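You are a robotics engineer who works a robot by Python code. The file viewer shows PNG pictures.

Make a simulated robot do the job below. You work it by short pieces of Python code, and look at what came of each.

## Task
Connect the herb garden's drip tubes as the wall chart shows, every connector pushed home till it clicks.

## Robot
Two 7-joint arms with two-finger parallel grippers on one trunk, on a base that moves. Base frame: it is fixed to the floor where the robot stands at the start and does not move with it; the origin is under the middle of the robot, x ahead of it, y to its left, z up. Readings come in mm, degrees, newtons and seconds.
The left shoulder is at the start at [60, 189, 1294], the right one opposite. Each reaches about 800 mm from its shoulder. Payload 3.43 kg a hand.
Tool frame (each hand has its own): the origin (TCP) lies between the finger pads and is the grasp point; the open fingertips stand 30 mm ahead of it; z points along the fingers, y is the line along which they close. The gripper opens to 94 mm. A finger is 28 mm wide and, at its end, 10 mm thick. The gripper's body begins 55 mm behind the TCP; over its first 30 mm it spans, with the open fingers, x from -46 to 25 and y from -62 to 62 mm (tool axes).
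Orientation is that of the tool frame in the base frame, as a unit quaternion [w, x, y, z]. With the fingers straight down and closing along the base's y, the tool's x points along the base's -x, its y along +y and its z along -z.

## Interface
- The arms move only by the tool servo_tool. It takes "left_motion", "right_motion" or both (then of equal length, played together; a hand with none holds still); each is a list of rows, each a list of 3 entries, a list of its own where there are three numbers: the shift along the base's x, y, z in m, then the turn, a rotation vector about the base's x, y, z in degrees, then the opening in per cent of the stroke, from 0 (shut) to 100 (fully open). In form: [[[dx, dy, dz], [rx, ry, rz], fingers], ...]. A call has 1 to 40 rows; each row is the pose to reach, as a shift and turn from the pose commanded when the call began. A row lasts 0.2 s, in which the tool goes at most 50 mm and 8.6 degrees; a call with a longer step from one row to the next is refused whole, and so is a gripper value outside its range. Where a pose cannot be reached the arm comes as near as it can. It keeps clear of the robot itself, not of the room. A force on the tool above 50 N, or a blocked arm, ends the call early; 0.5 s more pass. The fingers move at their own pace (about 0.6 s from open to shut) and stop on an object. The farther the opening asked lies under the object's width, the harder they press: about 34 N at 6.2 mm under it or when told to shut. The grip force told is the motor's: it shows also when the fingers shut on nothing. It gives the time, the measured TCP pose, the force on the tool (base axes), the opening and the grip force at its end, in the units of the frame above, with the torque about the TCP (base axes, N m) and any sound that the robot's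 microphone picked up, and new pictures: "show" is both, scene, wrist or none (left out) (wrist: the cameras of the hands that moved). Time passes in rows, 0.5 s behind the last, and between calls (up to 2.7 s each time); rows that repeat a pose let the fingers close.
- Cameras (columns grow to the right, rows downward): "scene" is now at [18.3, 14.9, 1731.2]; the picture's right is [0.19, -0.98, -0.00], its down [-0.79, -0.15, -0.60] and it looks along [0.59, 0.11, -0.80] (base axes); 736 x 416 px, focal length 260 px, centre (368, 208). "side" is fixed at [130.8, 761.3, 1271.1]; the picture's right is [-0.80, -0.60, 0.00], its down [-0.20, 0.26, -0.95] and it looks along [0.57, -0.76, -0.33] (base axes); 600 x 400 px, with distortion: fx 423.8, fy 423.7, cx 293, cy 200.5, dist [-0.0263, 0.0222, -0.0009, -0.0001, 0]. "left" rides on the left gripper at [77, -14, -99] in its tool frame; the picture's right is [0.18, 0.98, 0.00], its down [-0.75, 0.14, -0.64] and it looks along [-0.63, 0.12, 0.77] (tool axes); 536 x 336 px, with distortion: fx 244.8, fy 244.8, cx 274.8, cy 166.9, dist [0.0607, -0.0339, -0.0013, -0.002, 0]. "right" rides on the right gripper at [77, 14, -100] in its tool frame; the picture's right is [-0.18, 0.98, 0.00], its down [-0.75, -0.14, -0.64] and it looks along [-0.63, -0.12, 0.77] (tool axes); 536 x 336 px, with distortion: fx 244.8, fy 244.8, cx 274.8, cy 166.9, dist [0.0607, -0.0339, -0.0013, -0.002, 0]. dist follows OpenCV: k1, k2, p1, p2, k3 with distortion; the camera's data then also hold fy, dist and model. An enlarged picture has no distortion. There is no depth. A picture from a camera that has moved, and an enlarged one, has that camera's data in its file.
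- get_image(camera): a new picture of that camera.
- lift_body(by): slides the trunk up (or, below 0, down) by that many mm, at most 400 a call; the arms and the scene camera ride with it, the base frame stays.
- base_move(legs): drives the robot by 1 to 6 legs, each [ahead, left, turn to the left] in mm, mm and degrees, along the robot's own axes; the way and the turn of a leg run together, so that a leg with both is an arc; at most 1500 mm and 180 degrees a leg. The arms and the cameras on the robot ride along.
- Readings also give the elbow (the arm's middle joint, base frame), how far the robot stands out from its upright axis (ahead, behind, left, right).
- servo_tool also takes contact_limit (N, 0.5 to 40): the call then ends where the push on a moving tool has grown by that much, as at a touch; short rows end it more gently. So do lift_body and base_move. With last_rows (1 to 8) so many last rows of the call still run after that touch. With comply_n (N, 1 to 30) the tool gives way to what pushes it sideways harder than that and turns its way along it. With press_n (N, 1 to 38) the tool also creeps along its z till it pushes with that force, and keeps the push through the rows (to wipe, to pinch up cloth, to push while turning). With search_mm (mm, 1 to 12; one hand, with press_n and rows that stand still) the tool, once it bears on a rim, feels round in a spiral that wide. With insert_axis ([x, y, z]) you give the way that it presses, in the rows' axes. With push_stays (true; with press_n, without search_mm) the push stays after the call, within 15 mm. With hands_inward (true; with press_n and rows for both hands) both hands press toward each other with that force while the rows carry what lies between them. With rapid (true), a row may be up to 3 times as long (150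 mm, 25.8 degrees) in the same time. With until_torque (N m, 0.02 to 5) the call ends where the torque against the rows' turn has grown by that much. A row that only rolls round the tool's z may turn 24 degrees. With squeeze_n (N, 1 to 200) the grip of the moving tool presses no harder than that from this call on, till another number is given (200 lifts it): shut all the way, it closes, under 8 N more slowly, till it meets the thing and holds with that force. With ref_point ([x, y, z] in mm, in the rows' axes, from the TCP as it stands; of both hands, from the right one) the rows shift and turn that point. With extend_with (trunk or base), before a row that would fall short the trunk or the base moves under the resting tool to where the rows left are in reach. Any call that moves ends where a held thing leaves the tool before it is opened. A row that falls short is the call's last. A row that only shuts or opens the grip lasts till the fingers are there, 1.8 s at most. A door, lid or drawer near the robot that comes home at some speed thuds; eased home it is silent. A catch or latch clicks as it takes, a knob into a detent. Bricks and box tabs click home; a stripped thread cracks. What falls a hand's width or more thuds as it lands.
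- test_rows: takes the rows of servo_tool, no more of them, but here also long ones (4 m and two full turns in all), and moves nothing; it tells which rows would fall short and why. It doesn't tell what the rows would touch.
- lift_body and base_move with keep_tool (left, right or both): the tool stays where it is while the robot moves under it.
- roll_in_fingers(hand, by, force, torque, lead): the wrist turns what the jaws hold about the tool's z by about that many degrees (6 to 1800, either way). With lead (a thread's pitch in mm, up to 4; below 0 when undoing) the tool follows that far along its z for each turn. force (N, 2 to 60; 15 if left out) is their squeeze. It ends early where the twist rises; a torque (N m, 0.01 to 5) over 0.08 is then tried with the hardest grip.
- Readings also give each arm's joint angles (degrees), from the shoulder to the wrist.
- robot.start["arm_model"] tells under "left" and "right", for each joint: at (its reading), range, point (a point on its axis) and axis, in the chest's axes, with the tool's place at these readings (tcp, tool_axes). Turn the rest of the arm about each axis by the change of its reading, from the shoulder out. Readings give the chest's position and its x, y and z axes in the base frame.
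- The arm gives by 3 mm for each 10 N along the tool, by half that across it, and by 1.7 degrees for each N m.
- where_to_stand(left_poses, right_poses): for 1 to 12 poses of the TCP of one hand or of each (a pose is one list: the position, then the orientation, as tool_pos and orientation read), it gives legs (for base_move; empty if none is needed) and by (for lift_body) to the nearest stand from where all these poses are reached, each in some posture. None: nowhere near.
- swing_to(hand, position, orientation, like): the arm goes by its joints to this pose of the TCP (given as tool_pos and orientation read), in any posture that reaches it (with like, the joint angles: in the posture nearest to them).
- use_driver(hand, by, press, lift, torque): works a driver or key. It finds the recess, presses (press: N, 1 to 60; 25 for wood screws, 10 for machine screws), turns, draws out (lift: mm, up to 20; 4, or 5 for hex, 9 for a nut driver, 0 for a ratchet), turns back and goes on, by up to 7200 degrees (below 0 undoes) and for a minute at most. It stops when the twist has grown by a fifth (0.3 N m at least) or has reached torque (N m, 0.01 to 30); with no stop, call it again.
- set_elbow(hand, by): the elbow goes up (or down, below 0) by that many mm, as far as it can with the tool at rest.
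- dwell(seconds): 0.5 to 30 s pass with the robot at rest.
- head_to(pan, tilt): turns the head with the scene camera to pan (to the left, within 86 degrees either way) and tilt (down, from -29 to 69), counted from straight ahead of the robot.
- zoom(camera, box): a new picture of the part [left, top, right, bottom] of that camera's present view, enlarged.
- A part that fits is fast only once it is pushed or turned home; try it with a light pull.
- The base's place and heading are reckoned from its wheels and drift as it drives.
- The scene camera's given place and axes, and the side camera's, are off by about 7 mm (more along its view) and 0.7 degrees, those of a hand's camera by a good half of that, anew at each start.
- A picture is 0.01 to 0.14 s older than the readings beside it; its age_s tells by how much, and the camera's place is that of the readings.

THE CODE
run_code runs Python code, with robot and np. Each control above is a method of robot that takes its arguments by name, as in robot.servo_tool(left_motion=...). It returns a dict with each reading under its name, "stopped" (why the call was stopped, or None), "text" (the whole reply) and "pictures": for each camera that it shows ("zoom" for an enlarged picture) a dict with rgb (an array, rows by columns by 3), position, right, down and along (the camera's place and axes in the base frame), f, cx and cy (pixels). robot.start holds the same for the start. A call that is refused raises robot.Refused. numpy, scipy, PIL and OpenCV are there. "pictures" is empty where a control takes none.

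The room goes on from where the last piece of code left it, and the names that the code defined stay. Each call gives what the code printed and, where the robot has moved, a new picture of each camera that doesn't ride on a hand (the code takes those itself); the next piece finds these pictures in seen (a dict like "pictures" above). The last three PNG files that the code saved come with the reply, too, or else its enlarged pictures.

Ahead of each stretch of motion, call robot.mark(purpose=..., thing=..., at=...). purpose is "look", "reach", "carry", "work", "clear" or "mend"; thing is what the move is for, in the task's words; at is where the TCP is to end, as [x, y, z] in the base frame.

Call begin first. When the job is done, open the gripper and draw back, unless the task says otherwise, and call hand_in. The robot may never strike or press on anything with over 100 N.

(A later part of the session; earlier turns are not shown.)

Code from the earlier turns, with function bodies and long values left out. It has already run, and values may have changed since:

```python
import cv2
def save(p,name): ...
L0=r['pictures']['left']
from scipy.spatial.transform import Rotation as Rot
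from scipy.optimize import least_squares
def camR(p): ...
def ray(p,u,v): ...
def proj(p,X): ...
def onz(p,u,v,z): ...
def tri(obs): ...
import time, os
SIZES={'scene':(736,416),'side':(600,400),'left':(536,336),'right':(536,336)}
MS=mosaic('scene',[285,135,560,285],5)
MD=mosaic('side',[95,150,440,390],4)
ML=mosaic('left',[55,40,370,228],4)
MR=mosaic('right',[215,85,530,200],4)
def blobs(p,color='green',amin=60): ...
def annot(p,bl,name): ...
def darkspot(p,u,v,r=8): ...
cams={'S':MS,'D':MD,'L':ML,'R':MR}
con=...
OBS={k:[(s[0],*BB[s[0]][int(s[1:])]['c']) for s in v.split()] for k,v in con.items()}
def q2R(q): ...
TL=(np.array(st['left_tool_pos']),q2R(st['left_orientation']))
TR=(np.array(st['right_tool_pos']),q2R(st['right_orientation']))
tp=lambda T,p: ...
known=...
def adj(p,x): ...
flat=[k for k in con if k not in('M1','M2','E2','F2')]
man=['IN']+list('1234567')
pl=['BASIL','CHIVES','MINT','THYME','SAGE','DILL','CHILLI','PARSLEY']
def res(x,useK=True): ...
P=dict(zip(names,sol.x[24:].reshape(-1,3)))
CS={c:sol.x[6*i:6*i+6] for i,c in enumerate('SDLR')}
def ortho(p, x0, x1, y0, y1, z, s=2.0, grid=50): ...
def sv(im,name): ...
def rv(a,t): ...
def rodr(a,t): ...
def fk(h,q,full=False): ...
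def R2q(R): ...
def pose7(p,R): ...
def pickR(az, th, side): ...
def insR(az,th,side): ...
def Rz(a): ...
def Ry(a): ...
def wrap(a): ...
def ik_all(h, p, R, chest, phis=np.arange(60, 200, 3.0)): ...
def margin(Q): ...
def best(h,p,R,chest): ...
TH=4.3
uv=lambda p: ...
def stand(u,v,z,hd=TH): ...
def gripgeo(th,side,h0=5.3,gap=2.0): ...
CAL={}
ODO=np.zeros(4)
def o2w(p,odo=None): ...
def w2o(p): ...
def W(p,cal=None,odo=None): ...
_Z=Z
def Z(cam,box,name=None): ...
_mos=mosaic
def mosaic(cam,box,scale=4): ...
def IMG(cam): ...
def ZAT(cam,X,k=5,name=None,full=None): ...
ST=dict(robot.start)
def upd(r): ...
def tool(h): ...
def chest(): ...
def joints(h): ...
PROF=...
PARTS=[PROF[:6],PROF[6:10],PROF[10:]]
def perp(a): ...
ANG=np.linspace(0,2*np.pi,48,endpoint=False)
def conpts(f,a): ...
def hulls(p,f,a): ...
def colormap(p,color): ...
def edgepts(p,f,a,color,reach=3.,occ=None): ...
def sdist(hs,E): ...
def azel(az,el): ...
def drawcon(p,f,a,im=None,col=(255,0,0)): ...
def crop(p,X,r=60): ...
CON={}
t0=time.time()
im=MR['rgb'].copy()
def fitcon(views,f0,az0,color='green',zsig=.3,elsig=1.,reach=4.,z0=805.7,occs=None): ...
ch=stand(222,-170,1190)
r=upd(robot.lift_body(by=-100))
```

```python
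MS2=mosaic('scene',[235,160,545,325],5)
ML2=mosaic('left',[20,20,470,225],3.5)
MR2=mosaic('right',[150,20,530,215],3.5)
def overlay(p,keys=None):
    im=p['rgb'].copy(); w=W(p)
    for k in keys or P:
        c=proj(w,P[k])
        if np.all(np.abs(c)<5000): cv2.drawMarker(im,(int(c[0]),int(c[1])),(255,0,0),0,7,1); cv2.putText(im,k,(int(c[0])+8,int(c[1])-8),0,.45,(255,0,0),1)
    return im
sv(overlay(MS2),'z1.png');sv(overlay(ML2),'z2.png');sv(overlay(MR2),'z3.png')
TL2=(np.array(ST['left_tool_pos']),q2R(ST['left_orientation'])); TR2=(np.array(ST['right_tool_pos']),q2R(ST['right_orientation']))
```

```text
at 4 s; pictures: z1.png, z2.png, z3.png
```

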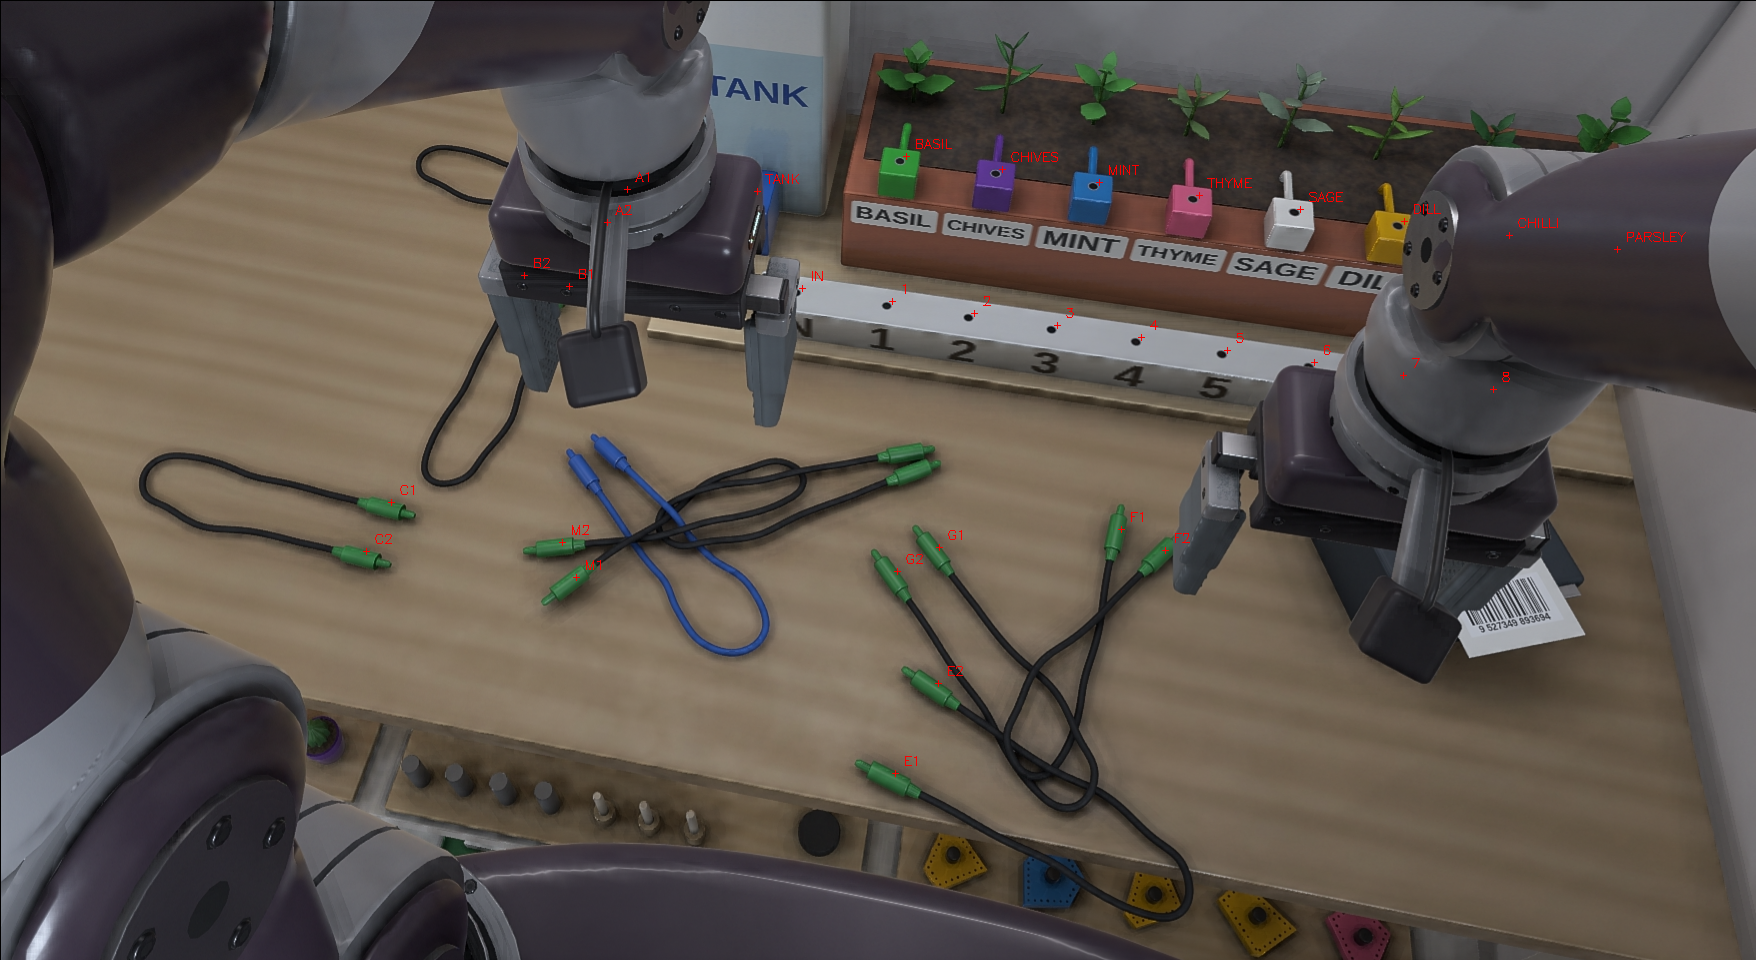

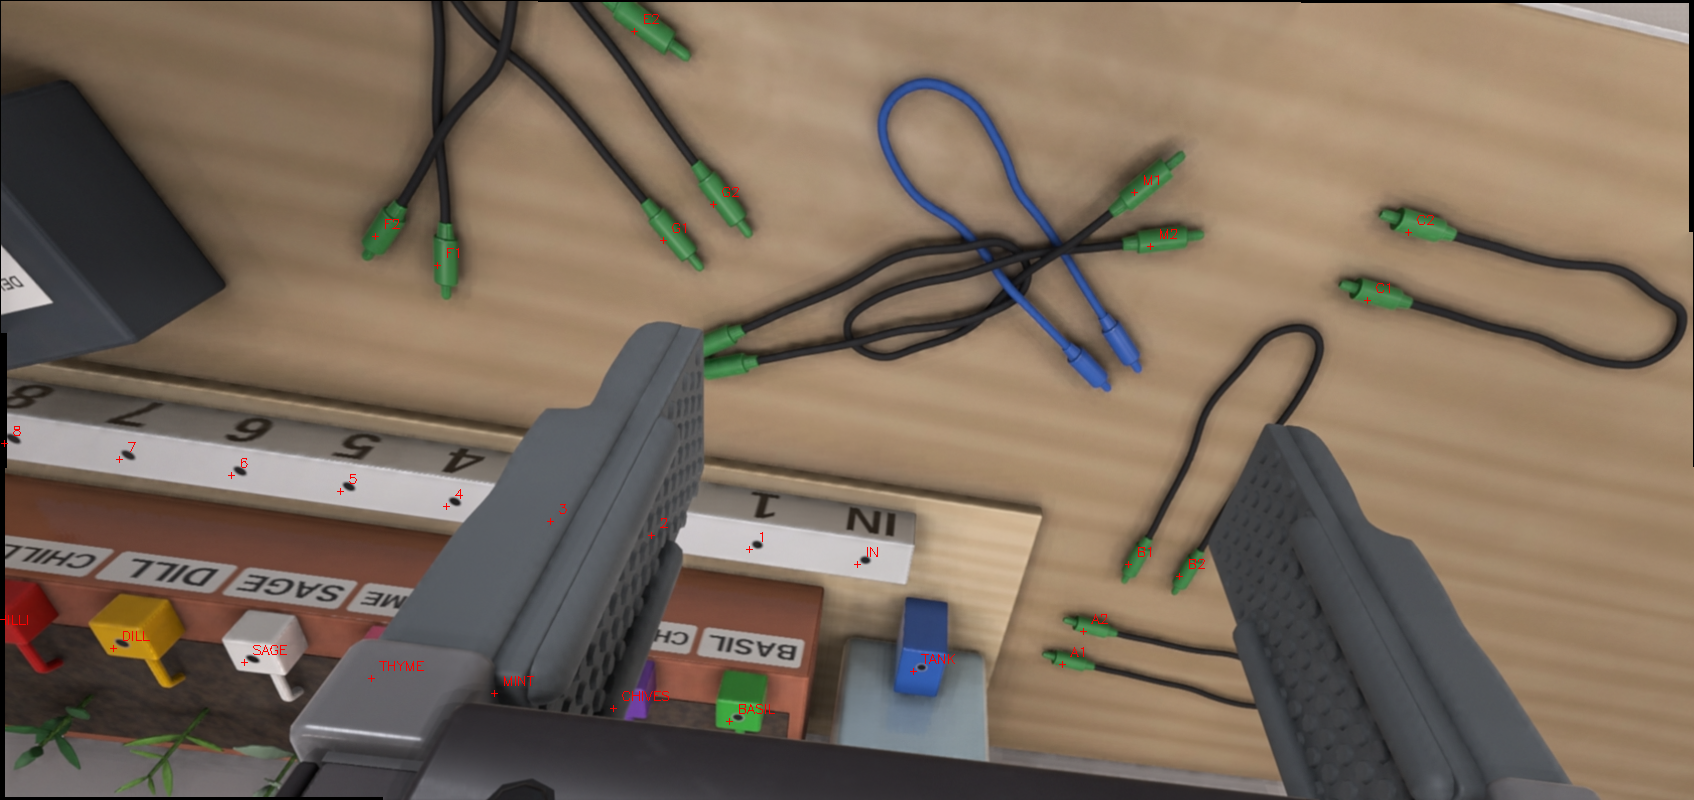

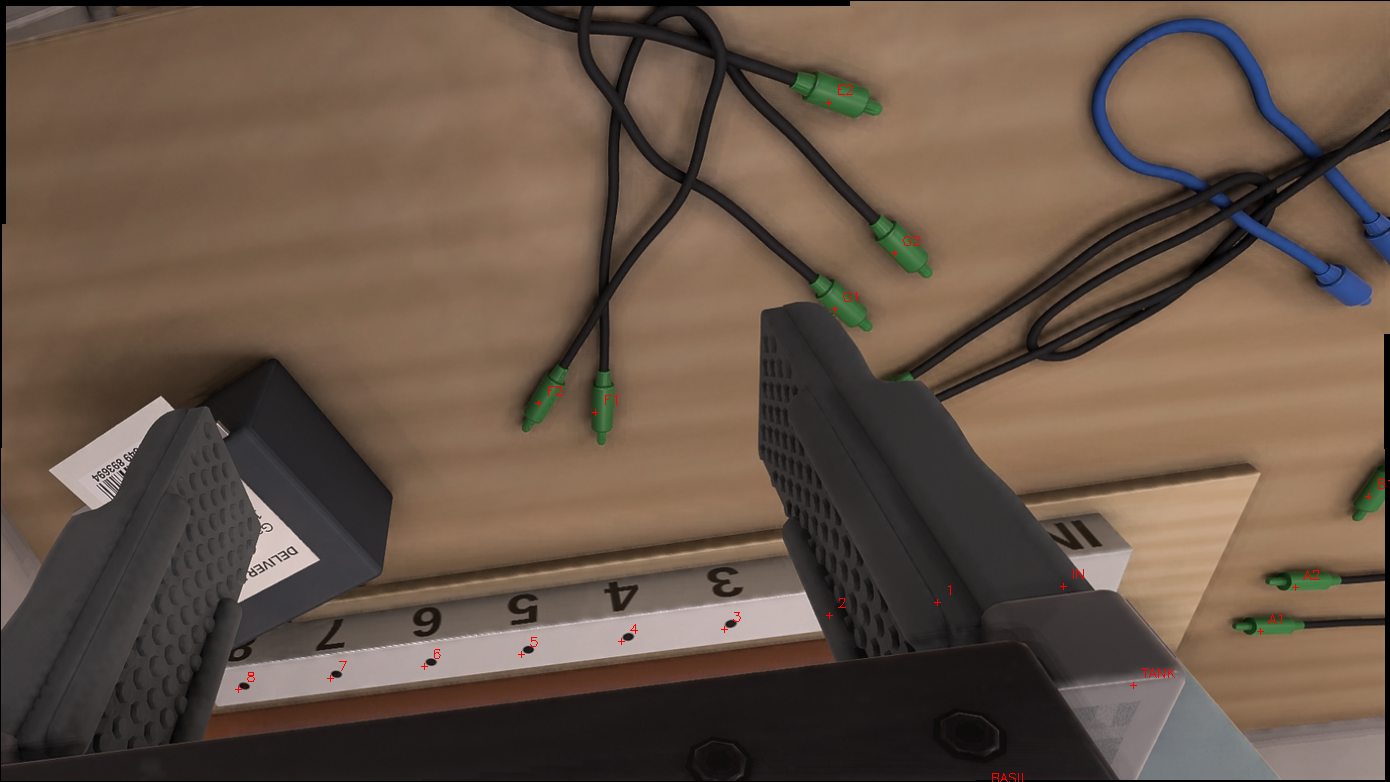

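```python
VIEWS=[]; OB=[]; KN=[]
def addview(p,epoch):
    q={k:v for k,v in p.items() if k!='rgb' and k!='odo'}; q['epoch']=epoch; VIEWS.append(q); return len(VIEWS)-1
vi={c:addview(cams[c],0) for c in 'SDLR'}
for k,o in OBS.items():
    for c,u,v in o:
        if c=='D' and k in('MINT','THYME','SAGE','DILL','CHILLI','PARSLEY'): OB.append((vi[c],k,u,v,1.5))
        elif (c,k)!=('L','1'): OB.append((vi[c],k,u,v,1.5 if k in con else .7))
for c,p,X,u,v in known:
    p['cam']={'D':'side','L':'left','R':'right'}[c]; KN.append((addview(p,0),X,u,v,6))
def addholes(p,lst,i=None,r=7):
    i=addview(p,EPOCH) if i is None else i
    for k,u,v in lst:
        uu,vv=darkspot(p,u,v,r if k in man+['8'] else 4)
        if np.hypot(uu-u,vv-v)>2.5: print('odd',k,u,v,uu,vv); uu,vv=u,v
        OB.append((i,k,uu,vv,.7))
    return i
EPOCH=1
i1=addholes(MS2,[('1',887,305),('2',968,317),('3',1051,329),('4',1136,342),('5',1222,354),('BASIL',900,161),('CHIVES',995,173),('MINT',1093,186),('THYME',1193,199),('SAGE',1294,212),('DILL',1398,226)])
i2=addholes(ML2,[('7',128,455),('6',240,471),('5',349,486),('4',455,501),('1',757,545),('IN',865,560),('TANK',921,667),('BASIL',738,717),('SAGE',252,659),('DILL',122,643)])
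i3=addholes(MR2,[('8',244,686),('7',336,674),('6',431,662),('5',528,650),('4',628,637),('3',731,624)])
for i,p,ks in((i1,MS2,'C1 C2 M1 M2 G1 G2 F1 E1 E2'),(i2,ML2,'F1 F2 G1 G2 M1 M2 C1 C2 B1 B2 A1 A2'),(i3,MR2,'F1 F2 G2 E2 A1 A2')):
    bl=blobs(p)
    for k in ks.split():
        c=proj(W(p),P[k]); b=min(bl,key=lambda b:np.linalg.norm(b['c']-c)); OB.append((i,k,*b['c'],1.5 if p is MS2 else 2.))
CAMN=['scene','side','left','right']; MANK=['IN']+list('12345678'); PLK=pl
def holes_from(g):
    # row origin (3), heading, pitch of ports, IN offset; plant row origin (3), pitch; tank (3)
    d=np.array([np.sin(np.radians(g[3])),-np.cos(np.radians(g[3])),0]); H={}
    for i in range(8): H[str(i+1)]=g[:3]+d*g[4]*i; H[PLK[i]]=g[6:9]+d*g[9]*i
    H['IN']=g[:3]-d*g[5]; H['TANK']=g[10:13]; return H
GEO=np.r_[P['1'],4.3,62,70,P['BASIL'],71,P['TANK']]; CK=list(con)
ODOS={0:np.zeros(4),1:np.zeros(4)}
def BA(verbose=True):
    global GEO,ODO
    ne=len(ODOS)-1; nv=len(VIEWS)
    x0=np.r_[np.concatenate([CAL[n] for n in CAMN]),np.concatenate([ODOS[e][[0,1,3]] for e in range(1,ne+1)]),GEO,np.concatenate([P[k] for k in CK])]
    def un(x):
        cal={n:x[6*i:6*i+6] for i,n in enumerate(CAMN)}; j=24; od={0:np.zeros(4)}
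        for e in range(1,ne+1): od[e]=np.array([x[j],x[j+1],0,x[j+2]]); j+=3
        g=x[j:j+13]; H=holes_from(g); H.update(zip(CK,x[j+13:].reshape(-1,3))); return cal,od,g,H
    def rs(x):
        cal,od,g,H=un(x); V=[W(v,cal[v['cam']],od[v['epoch']]) for v in VIEWS]; r=[]
        for n in CAMN:
            s=1 if n in('scene','side') else .55; r+=list(cal[n][:3]/(5*s))+list(cal[n][3:]/(.5*s))
        for i,k,u,v,s in OB: r+=list((proj(V[i],H[k])-[u,v])/s)
        for i,X,u,v,s in KN: r+=list((proj(V[i],o2w(X,od[VIEWS[i]['epoch']]))-[u,v])/s)
        z=np.array([H[k][2] for k in flat]); r+=list((z-z.mean())/.5)
        return np.array(r)
    s=least_squares(rs,x0,loss='soft_l1',max_nfev=15); cal,od,GEO,H=un(s.x); CAL.update(cal); ODOS.update(od); ODO=od[EPOCH]; P.update(H)
    if verbose:
        print('rms',np.sqrt((s.fun**2).mean())); print(cal); print(od,GEO); print('table axis z',np.mean([P[k][2] for k in flat]))
    return s
s=BA()
print([(OB[i][0],OB[i][1],s.fun[24+2*i:26+2*i]) for i in range(len(OB)) if np.abs(s.fun[24+2*i:26+2*i]).max()>1.5])
for k in P: print(k,P[k],end='; ')
```

```text
rms 1.158447627571807
{'scene': array([ 4.  , -0.53,  2.24, -0.  , -0.71,  0.7 ]), 'side': array([-3.59, -2.86, -0.61,  0.12, -0.57, -0.01]), 'left': array([-3.98, -5.85,  0.15, -0.07, -0.54, -0.09]), 'right': array([-1.68,  0.76, -0.71, -0.11,  0.02, -0.13])}
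{0: array([0., 0., 0., 0.]), 1: array([ 2.42, -0.48,  0.  , -0.25])} [839.75 -52.82 847.75   4.09  61.94  69.9  914.49 -42.53 927.52  70.98 906.14  72.11 865.85]
table axis z 805.6865739812641
[(2, 'E1', array([ 0.54, -1.59])), (2, 'F1', array([ 0.43, -1.55])), (2, 'F2', array([ 0.43, -1.56])), (2, 'TANK', array([ 0.35, -2.61])), (2, 'IN', array([ 0.86, -2.98])), (2, '5', array([ 0.53, -5.1 ])), (2, '6', array([ 0.49, -5.48])), (2, '7', array([ 0.15, -5.93])), (2, 'DILL', array([ 0.12, -5.64])), (13, '1', array([ 0.35, -2.31])), (13, '2', array([ 0.42, -2.53])), (13, '3', array([ 0.4 , -2.72])), (13, '4', array([ 0.3 , -2.92])), (13, '5', array([ 0.15, -3.17])), (13, 'BASIL', array([ 0.24, -2.67])), (13, 'CHIVES', array([ 0.29, -2.83])), (13, 'MINT', array([ 0.2 , -3.16])), (13, 'THYME', array([ 0.08, -3.4 ])), (13, 'SAGE', array([-0.04, -3.55])), (13, 'DILL', array([-0.03, -3.87])), (14, '7', array([-0.31,  1.78])), (14, '6', array([-0.35,  1.77])), (14, '5', array([-0.3,  1.9])), (14, '4', array([-0.24,  2.04])), (14, '1', array([-0.35,  2.29])), (14, 'IN', array([-0.27,  2.41])), (14, 'TANK', array([-0.39,  2.56])), (14, 'BASIL', array([-0.4 ,  2.37])), (14, 'SAGE', array([-0.39,  2.06])), (14, 'DILL', array([-0.84,  2.09])), (13, 'F1', array([ 1.21, -2.2 ])), (13, 'E1', array([ 1.75, -1.87])), (13, 'E2', array([ 1.51, -1.88])), (14, 'F1', array([-0.41,  1.99])), (14, 'F2', array([-0.45,  1.77])), (14, 'G2', array([-0.18,  1.58]))]
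A1 [932.25 197.53 805.71]; A2 [892.41 200.89 805.67]; B1 [820.61 207.81 805.62]; B2 [821.59 247.87 805.61]; C1 [601.63 262.64 805.7 ]; C2 [561.71 262.78 805.68]; M1 [577.59 109.4  816.2 ]; M2 [604.42 131.49 805.61]; E1 [ 508.62 -129.11  805.66]; E2 [ 572.13 -143.84  807.03]; F1 [ 715.8  -247.18  805.82]; F2 [ 707.7  -278.43  805.21]; G1 [ 669.2  -125.86  805.7 ]; G2 [ 643.34 -101.37  805.71]; TANK [906.14  72.11 865.85]; IN [834.76  16.91 847.75]; 1 [839.75 -52.82 847.75]; 2 [ 844.17 -114.6   847.75]; 3 [ 848.59 -176.38  847.75]; 4 [ 853.   -238.17  847.75]; 5 [ 857.42 -299.95  847.75]; 6 [ 861.84 -361.73  847.75]; 7 [ 866.26 -423.52  847.75]; BASIL [914.49 -42.53 927.52]; CHIVES [ 919.55 -113.33  927.52]; MINT [ 924.62 -184.13  927.52]; THYME [ 929.68 -254.93  927.52]; SAGE [ 934.74 -325.73  927.52]; DILL [ 939.81 -396.53  927.52]; CHILLI [ 944.87 -467.33  927.52]; PARSLEY [ 949.93 -538.14  927.52]; 8 [ 870.68 -485.3   847.75];
at 4 s; pictures: none, as the robot has not moved
```

```python
def BA(verbose=True):
    global GEO,ODO
    ne=len(ODOS)-1
    grp={}; gi=[]
    for v in VIEWS:
        key=(v['cam'],tuple(np.round(v['position'],1))); gi.append(grp.setdefault(key,len(grp)))
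    ng=len(grp)
    x0=np.r_[np.concatenate([CAL[n] for n in CAMN]),np.concatenate([ODOS[e][[0,1,3]] for e in range(1,ne+1)]),GEO,np.concatenate([P[k] for k in CK]),np.zeros(6*ng)]
    byv={}
    for n,o in enumerate(OB): byv.setdefault(o[0],[]).append(n)
    UV=np.array([o[2:4] for o in OB]); SG=np.array([o[4] for o in OB])[:,None]
    def un(x):
        cal={n:x[6*i:6*i+6] for i,n in enumerate(CAMN)}; j=24; od={0:np.zeros(4)}
        for e in range(1,ne+1): od[e]=np.array([x[j],x[j+1],0,x[j+2]]); j+=3
        g=x[j:j+13]; H=holes_from(g); H.update(zip(CK,x[j+13:j+13+3*len(CK)].reshape(-1,3))); return cal,od,g,H,x[-6*ng:].reshape(-1,6)
    cache={}
    def rs(x):
        cal,od,g,H,nz=un(x); V=[]
        for i,v in enumerate(VIEWS):
            c=cal[v['cam']]+nz[gi[i]]; key=(c.tobytes(),od[v['epoch']].tobytes())
            if cache.get(i,(None,))[0]!=key: cache[i]=(key,W(v,c,od[v['epoch']]))
            V.append(cache[i][1])
        r=[]
        for n in CAMN:
            s=1 if n in('scene','side') else .55; r+=list(cal[n][:3]/(5*s))+list(cal[n][3:]/(.5*s))
        e=np.zeros((len(OB),2))
        for i,ns in byv.items(): e[ns]=proj(V[i],np.array([H[OB[n][1]] for n in ns]))
        r+=list(((e-UV)/SG).ravel())
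        for i,X,u,v,s in KN: r+=list((proj(V[i],o2w(X,od[VIEWS[i]['epoch']]))-[u,v])/s)
        z=np.array([H[k][2] for k in flat]); r+=list((z-z.mean())/.5)
        r+=list((nz/[.4,.4,.4,.08,.08,.08]).ravel())
        return np.array(r)
    x=x0.copy()
    for it in range(5):
        r0=rs(x); J=np.array([(rs(x+1e-3*e)-r0)/1e-3 for e in np.eye(len(x))]).T
        w=1/np.sqrt(1+(r0/2)**2) if it>1 else np.ones(len(r0)); w=np.sqrt(w)
        x=x-np.linalg.lstsq(J*w[:,None],r0*w,rcond=None)[0]
    f=rs(x); cal,od,GEO,H,nz=un(x); CAL.update(cal); ODOS.update(od); ODO=od[EPOCH]; P.update(H)
    if verbose:
        C=np.sqrt(np.diag(np.linalg.inv(J.T@J)))
        print('rms',np.sqrt((f**2).mean()))
        for i,n in enumerate(CAMN): print(n,cal[n],'+-',C[6*i:6*i+6])
        print(od,GEO); print('table axis z',np.mean([P[k][2] for k in flat]),'pose noise max',np.abs(nz).max(0))
        print([(OB[i][0],OB[i][1],f[24+2*i:26+2*i]) for i in range(len(OB)) if np.abs(f[24+2*i:26+2*i]).max()>2])
BA()
for k in P: print(k,P[k],end='; ')
```

```text
rms 0.28907060941938334
scene [ 5.27 -1.6   1.18 -0.11 -0.79  0.57] +- [2.23 2.91 1.92 0.18 0.15 0.13]
side [-4.12 -2.32 -1.78  0.08 -0.58 -0.15] +- [2.42 1.71 2.69 0.11 0.16 0.13]
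left [-3.88 -5.64 -0.01  0.05 -0.47 -0.06] +- [0.69 0.7  0.99 0.13 0.12 0.12]
right [-1.62  0.84 -1.1   0.04 -0.04 -0.11] +- [0.7  0.78 1.05 0.15 0.13 0.12]
{0: array([0., 0., 0., 0.]), 1: array([ 4.09, -2.45,  0.  , -0.12])} [841.   -52.79 845.86   4.29  62.1   70.05 915.77 -42.21 925.77  71.14 907.05  72.58 863.79]
table axis z 803.771336402588 pose noise max [0.05 0.18 0.1  0.04 0.03 0.03]
[]
A1 [932.85 198.28 803.74]; A2 [892.96 201.62 803.71]; B1 [820.95 208.52 803.7 ]; B2 [821.92 248.65 803.68]; C1 [601.89 263.17 803.79]; C2 [561.86 263.37 803.8 ]; M1 [577.77 109.65 814.47]; M2 [604.58 131.94 803.96]; E1 [ 508.8  -129.56  803.77]; E2 [ 572.71 -144.34  804.98]; F1 [ 716.29 -247.57  803.92]; F2 [ 708.1  -278.85  803.48]; G1 [ 669.83 -126.2   803.8 ]; G2 [ 643.94 -101.73  803.81]; TANK [907.05  72.58 863.79]; IN [835.75  17.06 845.86]; 1 [841.   -52.79 845.86]; 2 [ 845.65 -114.71  845.86]; 3 [ 850.3  -176.64  845.86]; 4 [ 854.95 -238.56  845.86]; 5 [ 859.6  -300.49  845.86]; 6 [ 864.25 -362.41  845.86]; 7 [ 868.9  -424.33  845.86]; BASIL [915.77 -42.21 925.77]; CHIVES [ 921.1  -113.16  925.77]; MINT [ 926.42 -184.1   925.77]; THYME [ 931.75 -255.05  925.77]; SAGE [ 937.08 -325.99  925.77]; DILL [ 942.4  -396.94  925.77]; CHILLI [ 947.73 -467.88  925.77]; PARSLEY [ 953.06 -538.83  925.77]; 8 [ 873.55 -486.26  845.86];
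at 4 s; pictures: none, as the robot has not moved
```

```python
from scipy.interpolate import PchipInterpolator
from scipy.spatial.transform import Slerp
ZT=803.8
def ang(Ra,Rb): return np.degrees(Rot.from_matrix(Rb@Ra.T).magnitude())
GCMD={'left':100.,'right':100.}
def path(h,wps,v=40.,w=8.,n=None,start=None):
    p0,R0=start or tool(h); Ps=[p0]; Rs=[R0]; Gs=[GCMD[h]]; T=[0]
    for wp in wps:
        p=np.array(wp[0],float); R=Rs[-1] if wp[1] is None else wp[1]; g=Gs[-1] if len(wp)<3 or wp[2] is None else wp[2]
        vv=v if len(wp)<4 else wp[3]
        T.append(T[-1]+max(np.linalg.norm(p-Ps[-1])/vv,ang(Rs[-1],R)/w,.05)); Ps.append(p); Rs.append(R); Gs.append(g)
    T=np.array(T); fp=PchipInterpolator(T,np.array(Ps)); fr=Slerp(T,Rot.from_matrix(np.array(Rs)))
    N=n or int(np.ceil(T[-1]+1.2))
    while True:
        sp=np.minimum(np.minimum(np.arange(N)+1,N-np.arange(N))/2.2,1); t=np.cumsum(sp)/sp.sum()*T[-1]; t[-1]=T[-1]
        PP=fp(t); RR=fr(t).as_matrix(); GG=np.interp(t,T,Gs)
        d=np.linalg.norm(np.diff(np.vstack([p0,PP]),axis=0),axis=1).max(); a=max(ang(x,y) for x,y in zip([R0]+list(RR[:-1]),RR))
        if n or (d<49 and a<8.45): break
        N+=1
    return list(zip(PP,RR,GG))
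def rows(h,poses):
    p0,R0=tool(h); Ro=Rz(ODO[3]).T
    return [[(Ro@(p-p0)/1000).tolist(),(Ro@np.degrees(Rot.from_matrix(R@R0.T).as_rotvec())).tolist(),float(g)] for p,R,g in poses]
def follow(h,poses,q0=None,ch=None):
    # best joint margin along the poses, staying on one wrist branch
    q=joints(h) if q0 is None else q0; ch=chest() if ch is None else ch; out=[]
    for ps in poses:
        Q=ik_all(h,ps[0],ps[1],ch,np.arange(60,200,2.))
        if not len(Q): out.append((-99,q)); continue
        d=np.abs(Q-q).max(1); m=margin(Q); i=np.argmax(np.minimum(m,15)-.25*d-10*(d>45)); q=Q[i]; out.append((m[i] if d[i]<60 else -50,q))
    return out
def test(h,poses,show=False):
    f=follow(h,poses); print(len(poses),'rows; margins',[int(m) for m,_ in f],'end',f[-1][1].round())
    if show:
        for m,q in f: print(q.round())
    r=robot.test_rows(**{h+'_motion':rows(h,poses[:40])}); print(r['text'])
def go(h,poses,**kw):
    for i in range(0,len(poses),40):
        r=upd(robot.servo_tool(**{h+'_motion':rows(h,poses[i:i+40])},**kw)); GCMD[h]=float(poses[min(i+39,len(poses)-1)][2])
        if r['stopped']: break
    rep(h,r,poses[-1]); return r
def rep(h,r,goal=None):
    p,R=tool(h); ex=[l for l in r['text'].split('\n') if not l.startswith(('left_','right_','clock','trunk','robot x','stands','chest','head'))]
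    print('t',r.get('clock'),'pos',p,'' if goal is None else 'err %s %.1fdeg'%(p-goal[0],ang(R,goal[1])),'F',r[h+'_ft_force'],'M',r[h+'_moment'],'w',r[h+'_width'],'grip',r[h+'_finger_force'],'q',joints(h).round(),'chest z',ST['chest position'][2],'stopped',r['stopped'],ex)
def jmid(h,qa,qb,ts):
    ch=chest(); return [Rz(ch[3])@fk(h,qa+(qb-qa)*t)[1] for t in ts]
def mark(purpose,thing,p): robot.mark(purpose=purpose,thing=thing,at=[round(float(x),1) for x in w2o(p)])
def pct(mm): return mm/94*100
c=fitcon([crop(W(m),P['F2'],70) for m in (ML2,MR2,MR)],P['F2']+13*azel(-33,0),-33,z0=ZT); print(c)
h='right'; th=40; side=-1
a_t,face_t=gripgeo(th,side,6.,2.)
Rg=pickR(c['az'],th,side); pg=c['f']-Rg@face_t
ppre=pg+[0,0,42]
p0,R0=tool(h)
ps=path(h,[((p0+ppre)/2+[0,0,10],Slerp([0,1],Rot.from_matrix([R0,Rg]))(.6).as_matrix(),50),(ppre,Rg,pct(25))])
test(h,ps); print(pg)
```

```text
{'f': array([ 719.88, -286.36,  802.96]), 'a': array([ 0.84, -0.54,  0.02]), 'az': -33.0, 'el': 1.1, 'mid': array([ 708.99, -279.28,  802.7 ]), 'err': 0.2, 'bias': array([1.04, 0.92, 1.14]), 'n': [120, 120, 120]}
10 rows; margins [13, 13, 15, 17, 14, 15, 19, 18, 15, 13] end [ -22.   21.   79.   66. -103.   35.  159.]
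every row is in reach
[ 693.04 -268.93  828.94]
at 4 s; pictures: scene, side
```

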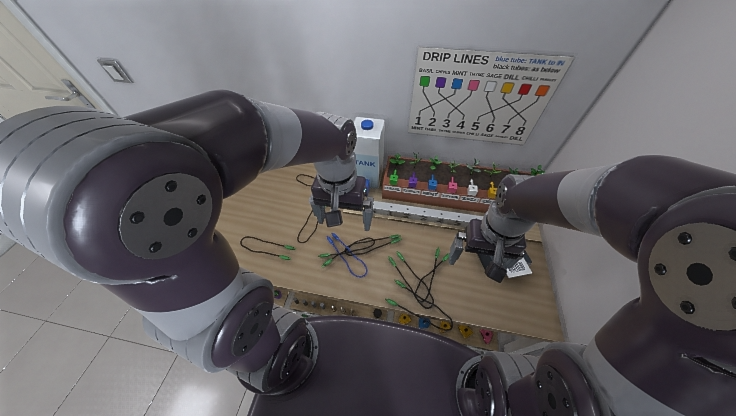

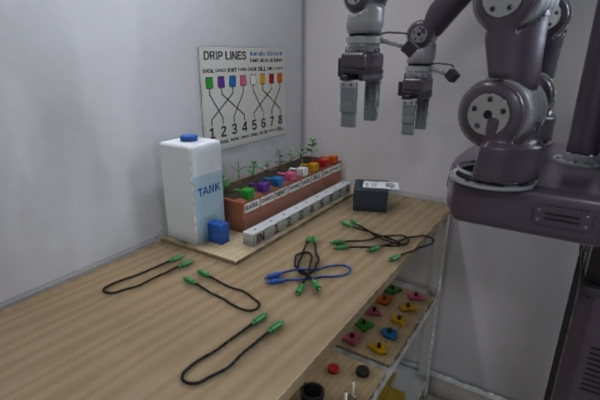

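```python
def pickq(h,p,R,like,wt=(1,.5,.5,.5,1,1,1),ch=None,mm=15):
    Q=ik_all(h,p,R,chest() if ch is None else ch,np.arange(60,200,1.5))
    if not len(Q): return None
    m=margin(Q); return Q[np.argmax(np.minimum(m,mm)*3-np.linalg.norm((Q-like)*wt,axis=1)*.5)]
def fkw(h,q):
    ch=chest(); p,R=fk(h,q); return ch[:3]+Rz(ch[3])@p,Rz(ch[3])@R
q0=joints(h); qB=pickq(h,ppre,Rg,np.array([-22,25,70,70,70,-36,-12])); print(qB)
wp=[(*fkw(h,q0+(qB-q0)*t),100-70*t) for t in(.2,.4,.6,.8)]+[(ppre,Rg,pct(25))]
print([w[0] for w in wp])
ps=path(h,wp); test(h,ps,True)
Ri=insR(TH-50,th,side); pi=P['8']-Ri@face_t+[0,0,40]
qI=pickq(h,pi,Ri,np.array([6,45,60,40,80,-33,135])); print(qI)
ps2=path(h,[(*fkw(h,qB+(qI-qB)*t),) for t in(.25,.5,.75)]+[(pi,Ri)],start=(ppre,Rg))
print(len(ps),len(ps2)); print(robot.test_rows(right_motion=rows(h,(ps+ps2)[:40]))['text'])
```

```text
[-22.16  27.57  66.7   76.73  69.93 -36.13 -13.21]
[array([ 616.88, -243.45, 1079.78]), array([ 670.98, -212.38, 1032.2 ]), array([ 706.25, -206.57,  977.2 ]), array([ 715.11, -226.65,  920.22]), array([ 693.04, -268.93,  870.94])]
11 rows; margins [14, 15, 21, 27, 27, 36, 32, 32, 37, 41, 43] end [-22.  48.  30. 104.  58. -41.   3.]
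[ -6.  -4.  15. 129.   2.  38.   5.]
[ -7.  -2.  21. 124.   7.  33.   5.]
[ -8.   4.  20. 122.  14.  25.   1.]
[-11.  10.  20. 120.  20.  16.   1.]
[-12.   9.  33. 110.  27.  10.  -2.]
[-14.  19.  30. 110.  10.  -1.  22.]
[-16.  32.  19. 115.  28. -14.  10.]
[-18.  40.  18. 114.  38. -24.   7.]
[-20.  44.  23. 109.  47. -31.   4.]
[-21.  47.  27. 106.  54. -38.   3.]
[-22.  48.  30. 104.  58. -41.   3.]
every row is in reach
[  7.18  41.46  58.42  45.62  79.28 -32.03 133.41]
11 25
every row is in reach
at 4 s; pictures: scene, side
```

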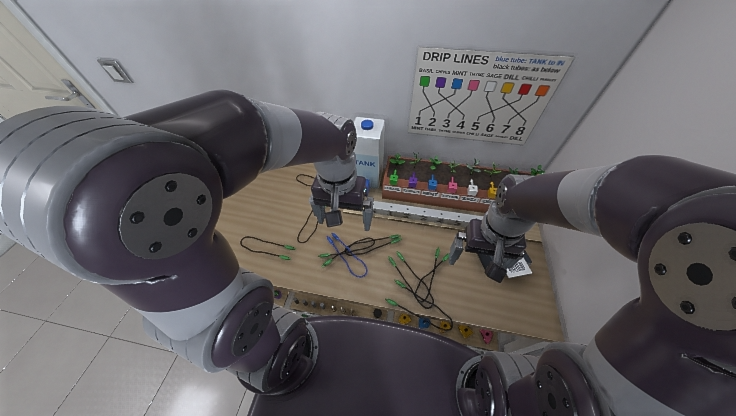

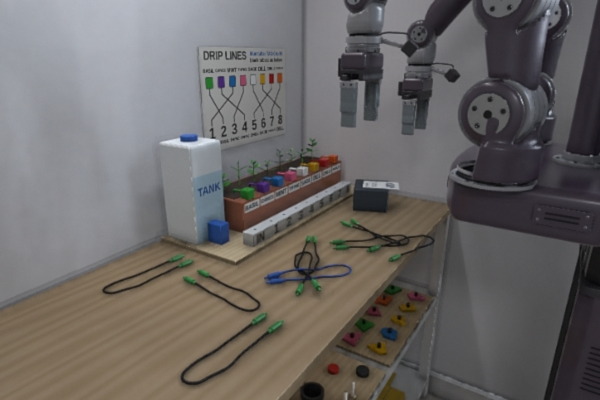

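```python
mark('reach','connector of a black drip tube',pg)
go(h,ps)
full=IMG('right'); save(full,'z1.png')
v1=ZAT('right',c['mid'],3,full=full); v2=ZAT('side',c['mid'],6); v3=ZAT('scene',c['mid'],6)
sv(drawcon(W(v1),c['f'],c['a']),'z2.png'); sv(np.vstack([cv2.resize(drawcon(W(v),c['f'],c['a']),(736,int(v['rgb'].shape[0]*736/v['rgb'].shape[1]))) for v in(v2,v3)]),'z3.png')
```

```text
t 7.6 pos [ 692.14 -267.47  868.1 ] err [-0.9   1.46 -2.84] 0.3deg F [-0.4, -0.3, 0.8] M [0.02, 0.02, 0.0] w 24.9 grip 0.1 q [-22.  39.  46.  93.  61. -39.  -2.] chest z 1194.4 stopped None ["right joints allow a turn about the tool's z of: [200.0, -180.0]"]
at 8 s; pictures: scene, side, z1.png, z2.png, z3.png
```

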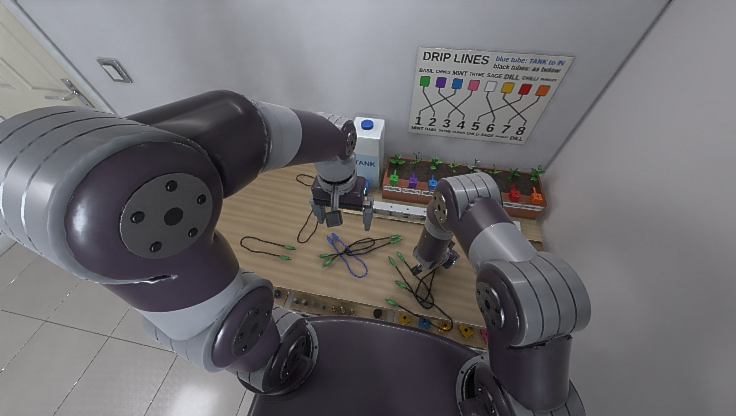

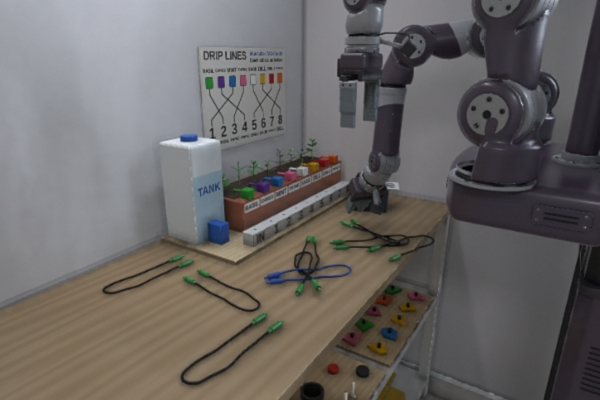

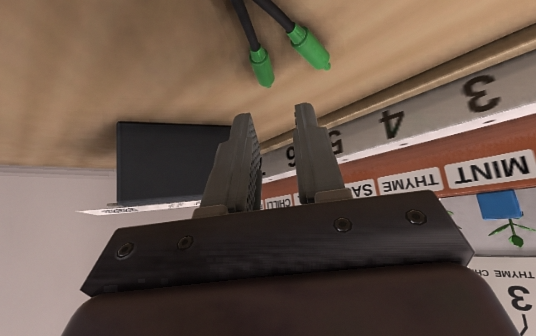

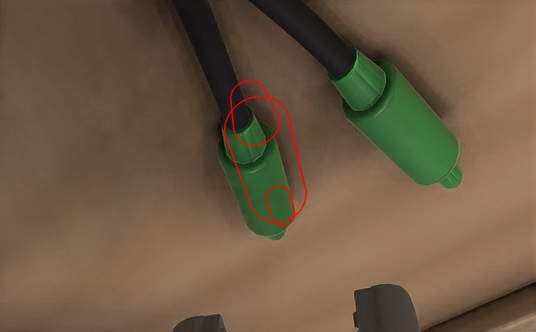

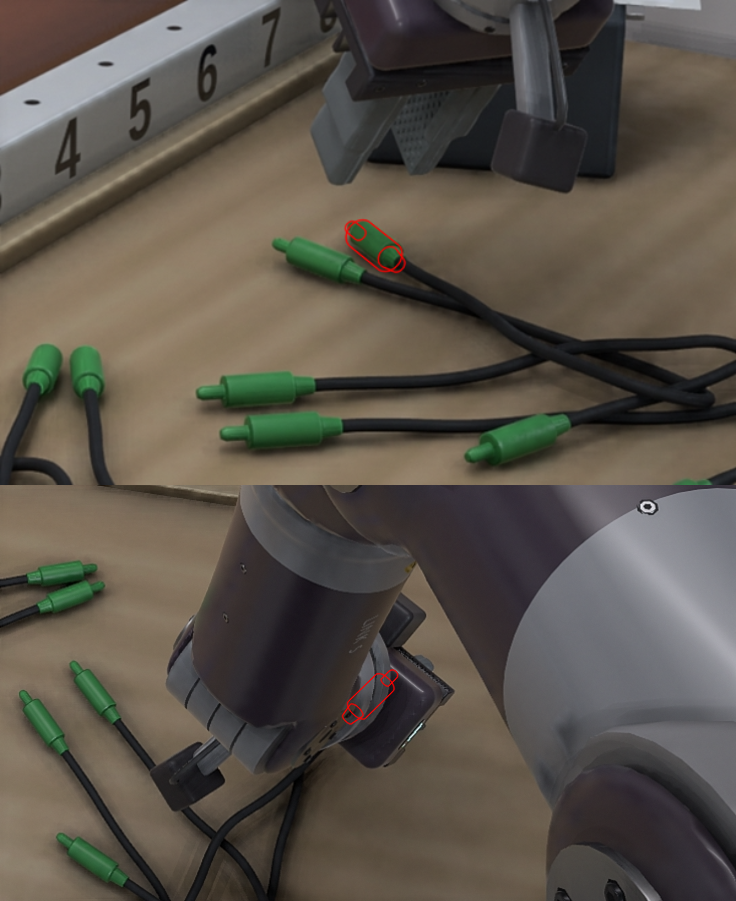

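```python
def cam2tool(p):
    # tool pose (readings' frame) from a hand camera picture
    Rt,pt=CT[p['cam']]; Rc=camR(p).T; U,_,V=np.linalg.svd(Rc); R=(U@V)@Rt.T; return np.array(p['position'])-R@pt,R
CT={}
for n,T,p in(('left',TL,L0),('right',TR,R0 if isinstance(R0,dict) else robot.start['pictures']['right'])):
    p=robot.start['pictures'][n]; CT[n]=(T[1].T@camR(p).T,T[1].T@(np.array(p['position'])-T[0])); print(CT[n])
pt,Rt=cam2tool(full); print(o2w(pt),tool(h)[0],ang(Rz(ODO[3])@Rt,tool(h)[1]))
def fingerboxes(T,w):
    out=[]
    for s in(1,-1):
        for (z0,z1,t,xx) in((0,30,10,14),(-45,0,16,15)):
            out.append(np.array([T[0]+T[1]@[x,s*y,z] for x in(-xx,xx) for y in(w/2,w/2+t) for z in(z0,z1)]))
    return out
def drawbox(p,B,im,col=(0,255,255)):
    u=proj(p,B)
    for i in range(8):
        for j in(1,2,4):
            if i&j==0: cv2.line(im,tuple(np.round(u[i]*8).astype(int)),tuple(np.round(u[i|j]*8).astype(int)),col,1,cv2.LINE_AA,3)
    return im
T=(o2w(pt),Rz(ODO[3])@Rt)
def big(p,k=2):
    q=dict(p); q['rgb']=cv2.resize(p['rgb'],None,fx=k,fy=k,interpolation=cv2.INTER_CUBIC); q['f']=p['f']*k; q['cx']=(p['cx']+.5)*k-.5; q['cy']=(p['cy']+.5)*k-.5
    if 'fy' in p: q['fy']=p['fy']*k
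    return q
b=big(v2); im=b['rgb'].copy()
for B in fingerboxes(T,24.9)[::2]: drawbox(W(b),B,im)
sv(im,'z1.png')
v4=ZAT('right',T[0]+T[1]@[0,0,25],3,full=full); b=big(v4); im=b['rgb'].copy()
for B in fingerboxes(T,24.9)[::2]: drawbox(W(b),B,im)
sv(im,'z2.png')
v5=Z('right',[330,60,536,240]); sv(overlay(big(v5)),'z3.png')
```

```text
(array([[ 0.18, -0.75, -0.63],
       [ 0.98,  0.14,  0.12],
       [ 0.  , -0.64,  0.77]]), array([  75.8 ,  -14.1 , -100.53]))
(array([[-0.18, -0.75, -0.63],
       [ 0.98, -0.14, -0.12],
       [-0.  , -0.64,  0.77]]), array([ 77.6,  15.5, -99.4]))
[ 694.43 -268.89  870.59] [ 692.14 -267.47  868.1 ] 0.03351267043407504
at 8 s; pictures: z1.png, z2.png, z3.png
```

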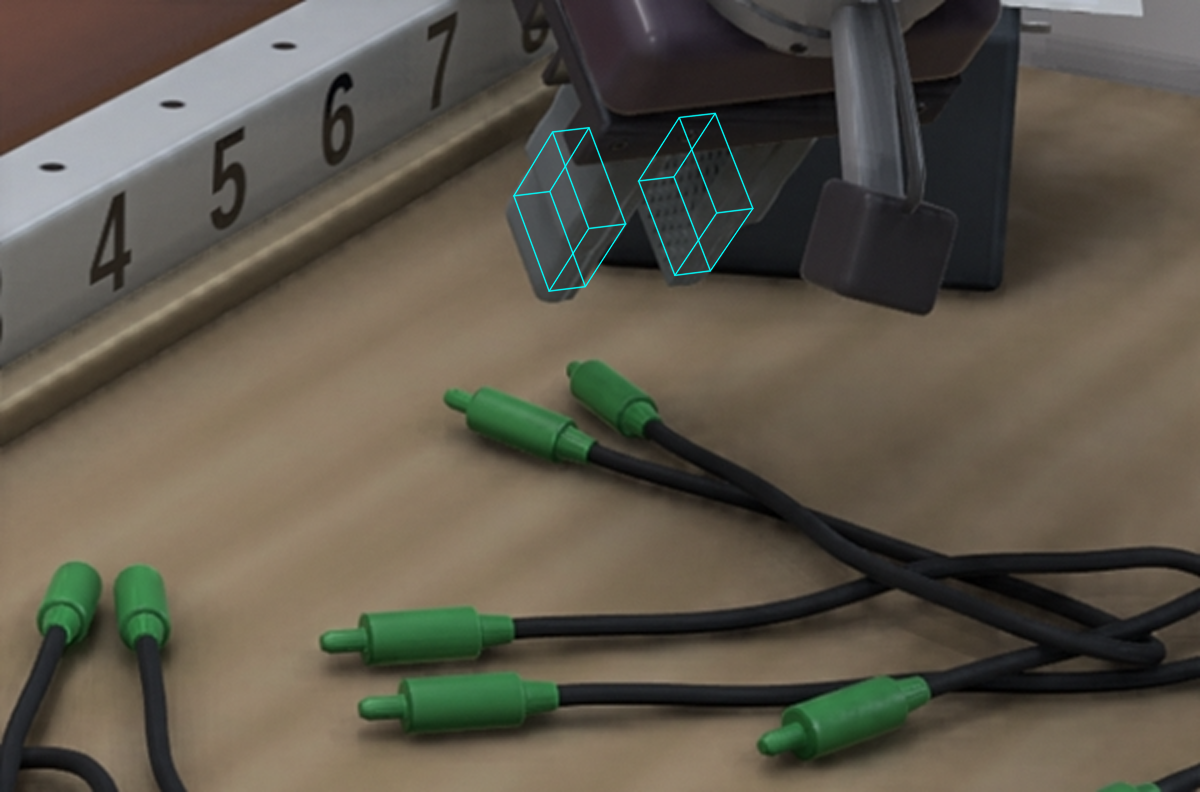

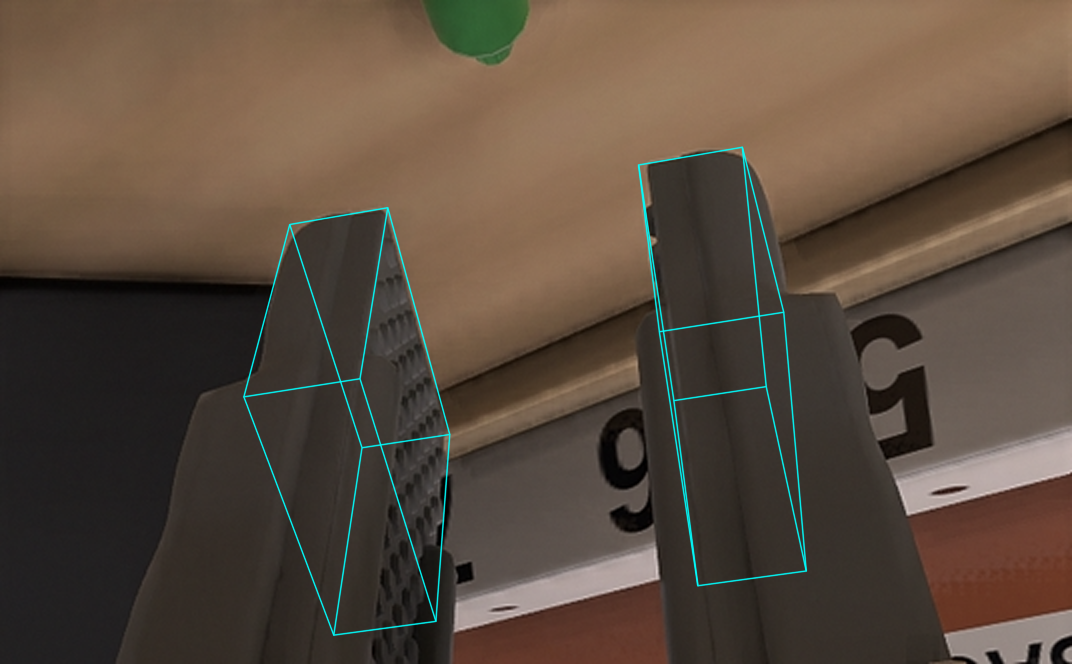

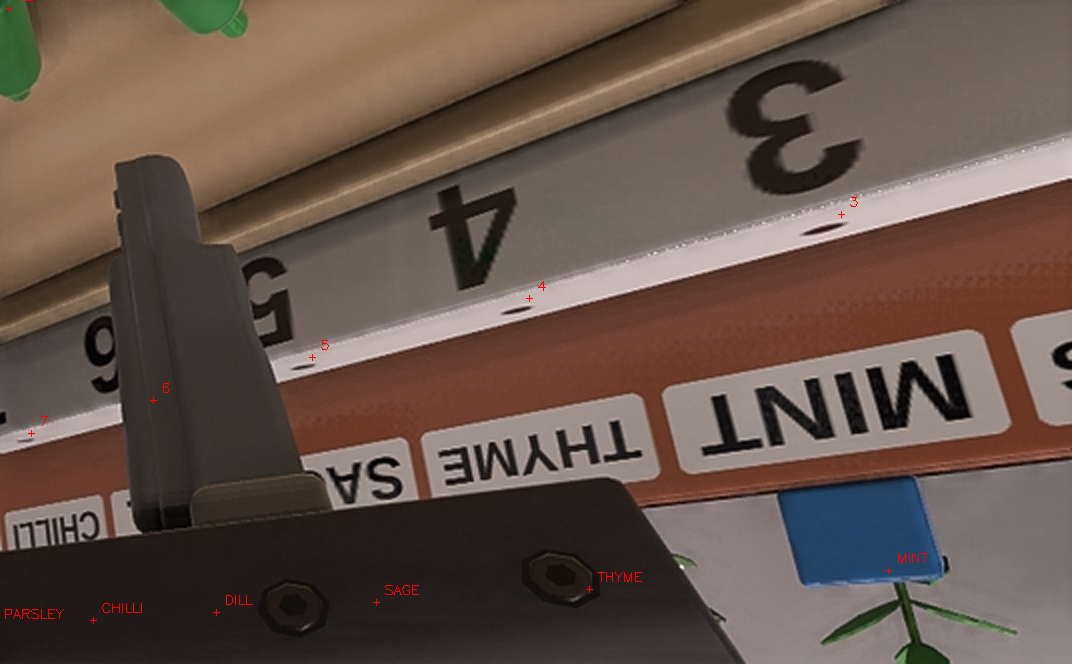

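```python
pl_=IMG('left'); print(pl_['position'],ML2['position'],ST['left_tool_pos'],TL2[0])
ps_=IMG('scene'); print(ps_['position'],MS2['position'],ST['chest position'])
for n,T,p in(('left',TL,ML),('left',TL2,ML2),('left',(np.array(ST['left_tool_pos']),q2R(ST['left_orientation'])),pl_),('right',TR,MR),('right',TR2,MR2),('right',(np.array(ST['right_tool_pos']),q2R(ST['right_orientation'])),full)):
    print(n,T[1].T@(np.array(p['position'])-T[0]),np.degrees(Rot.from_matrix(T[1].T@camR(p).T@CT[n][0].T).as_rotvec()))
print(ST['text'])
for hh in('left','right'): print(w2o(fkw(hh,joints(hh))[0]),ST[hh+'_tool_pos'])
print(full['position'],v1['position'],v4['position'],IMG('right')['position'])
```

```text
[ 469.4   -9.9 1274.3] [ 469.9  -11.2 1276.2] [543.6, 11.0, 1176.4] [ 544.6    8.8 1175. ]
[ 248.6 -129.5 1632.2] [ 247.4 -130.2 1632.3] [232.1, -146.3, 1194.4]
left [  75.8   -14.1  -100.53] [-0. -0. -0.]
left [  76.03  -14.12 -101.2 ] [-0.16  0.09  0.03]
left [ 75.8  -15.04 -97.75] [-0.1  -0.05  0.02]
right [ 77.6  15.5 -99.4] [-0.  0. -0.]
right [ 75.78  14.61 -99.65] [-0.    0.16  0.03]
right [ 73.91  15.52 -99.62] [-0.03  0.01 -0.  ]
clock: 7.6
left_tool_pos: [543.6, 11.0, 1176.4]
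left_orientation: [-0.001, -0.039, 0.999, 0.0]
left_ft_force: [0.0, 0.5, 0.7]
left_moment: [0.01, 0.03, -0.02]
left_width: 93.9
left_finger_force: 0.0
left_joint angles: [-12.4, 1.8, -4.6, 129.2, 0.0, 53.7, 12.4]
left_elbow: [306.1, 45.1, 1514.8]
right_tool_pos: [688.6, -263.6, 868.1]
right_orientation: [0.327, 0.267, 0.901, -0.095]
right_ft_force: [-0.4, -0.3, 0.8]
right_moment: [0.02, 0.02, 0.0]
right_width: 24.9
right_finger_force: 0.1
right_joint angles: [-22.2, 39.2, 46.1, 92.7, 61.4, -38.9, -2.4]
right_elbow: [541.5, -212.3, 1295.2]
right joints allow a turn about the tool's z of: [200.0, -180.0]
trunk travel left (down, up): [-766.0, 224.0]
robot x, y, heading: [232.3, -148.2, 4.4]
stands out: [486.0, 259.0, 267.0, 274.0]
chest position: [232.1, -146.3, 1194.4]
chest axes: [[0.997, 0.0778, -0.0011], [-0.0778, 0.997, -0.0003], [0.0011, 0.0003, 1.0]]
head pan, tilt: [11.0, 53.3]
[ 543.66    9.43 1176.31] [543.6, 11.0, 1176.4]
[ 689.92 -263.65  870.09] [688.6, -263.6, 868.1]
[ 595.8 -185.1  897.3] [ 595.8 -185.1  897.3] [ 595.8 -185.1  897.3] [ 595.8 -185.1  897.3]
at 8 s; pictures: none, as the robot has not moved
```

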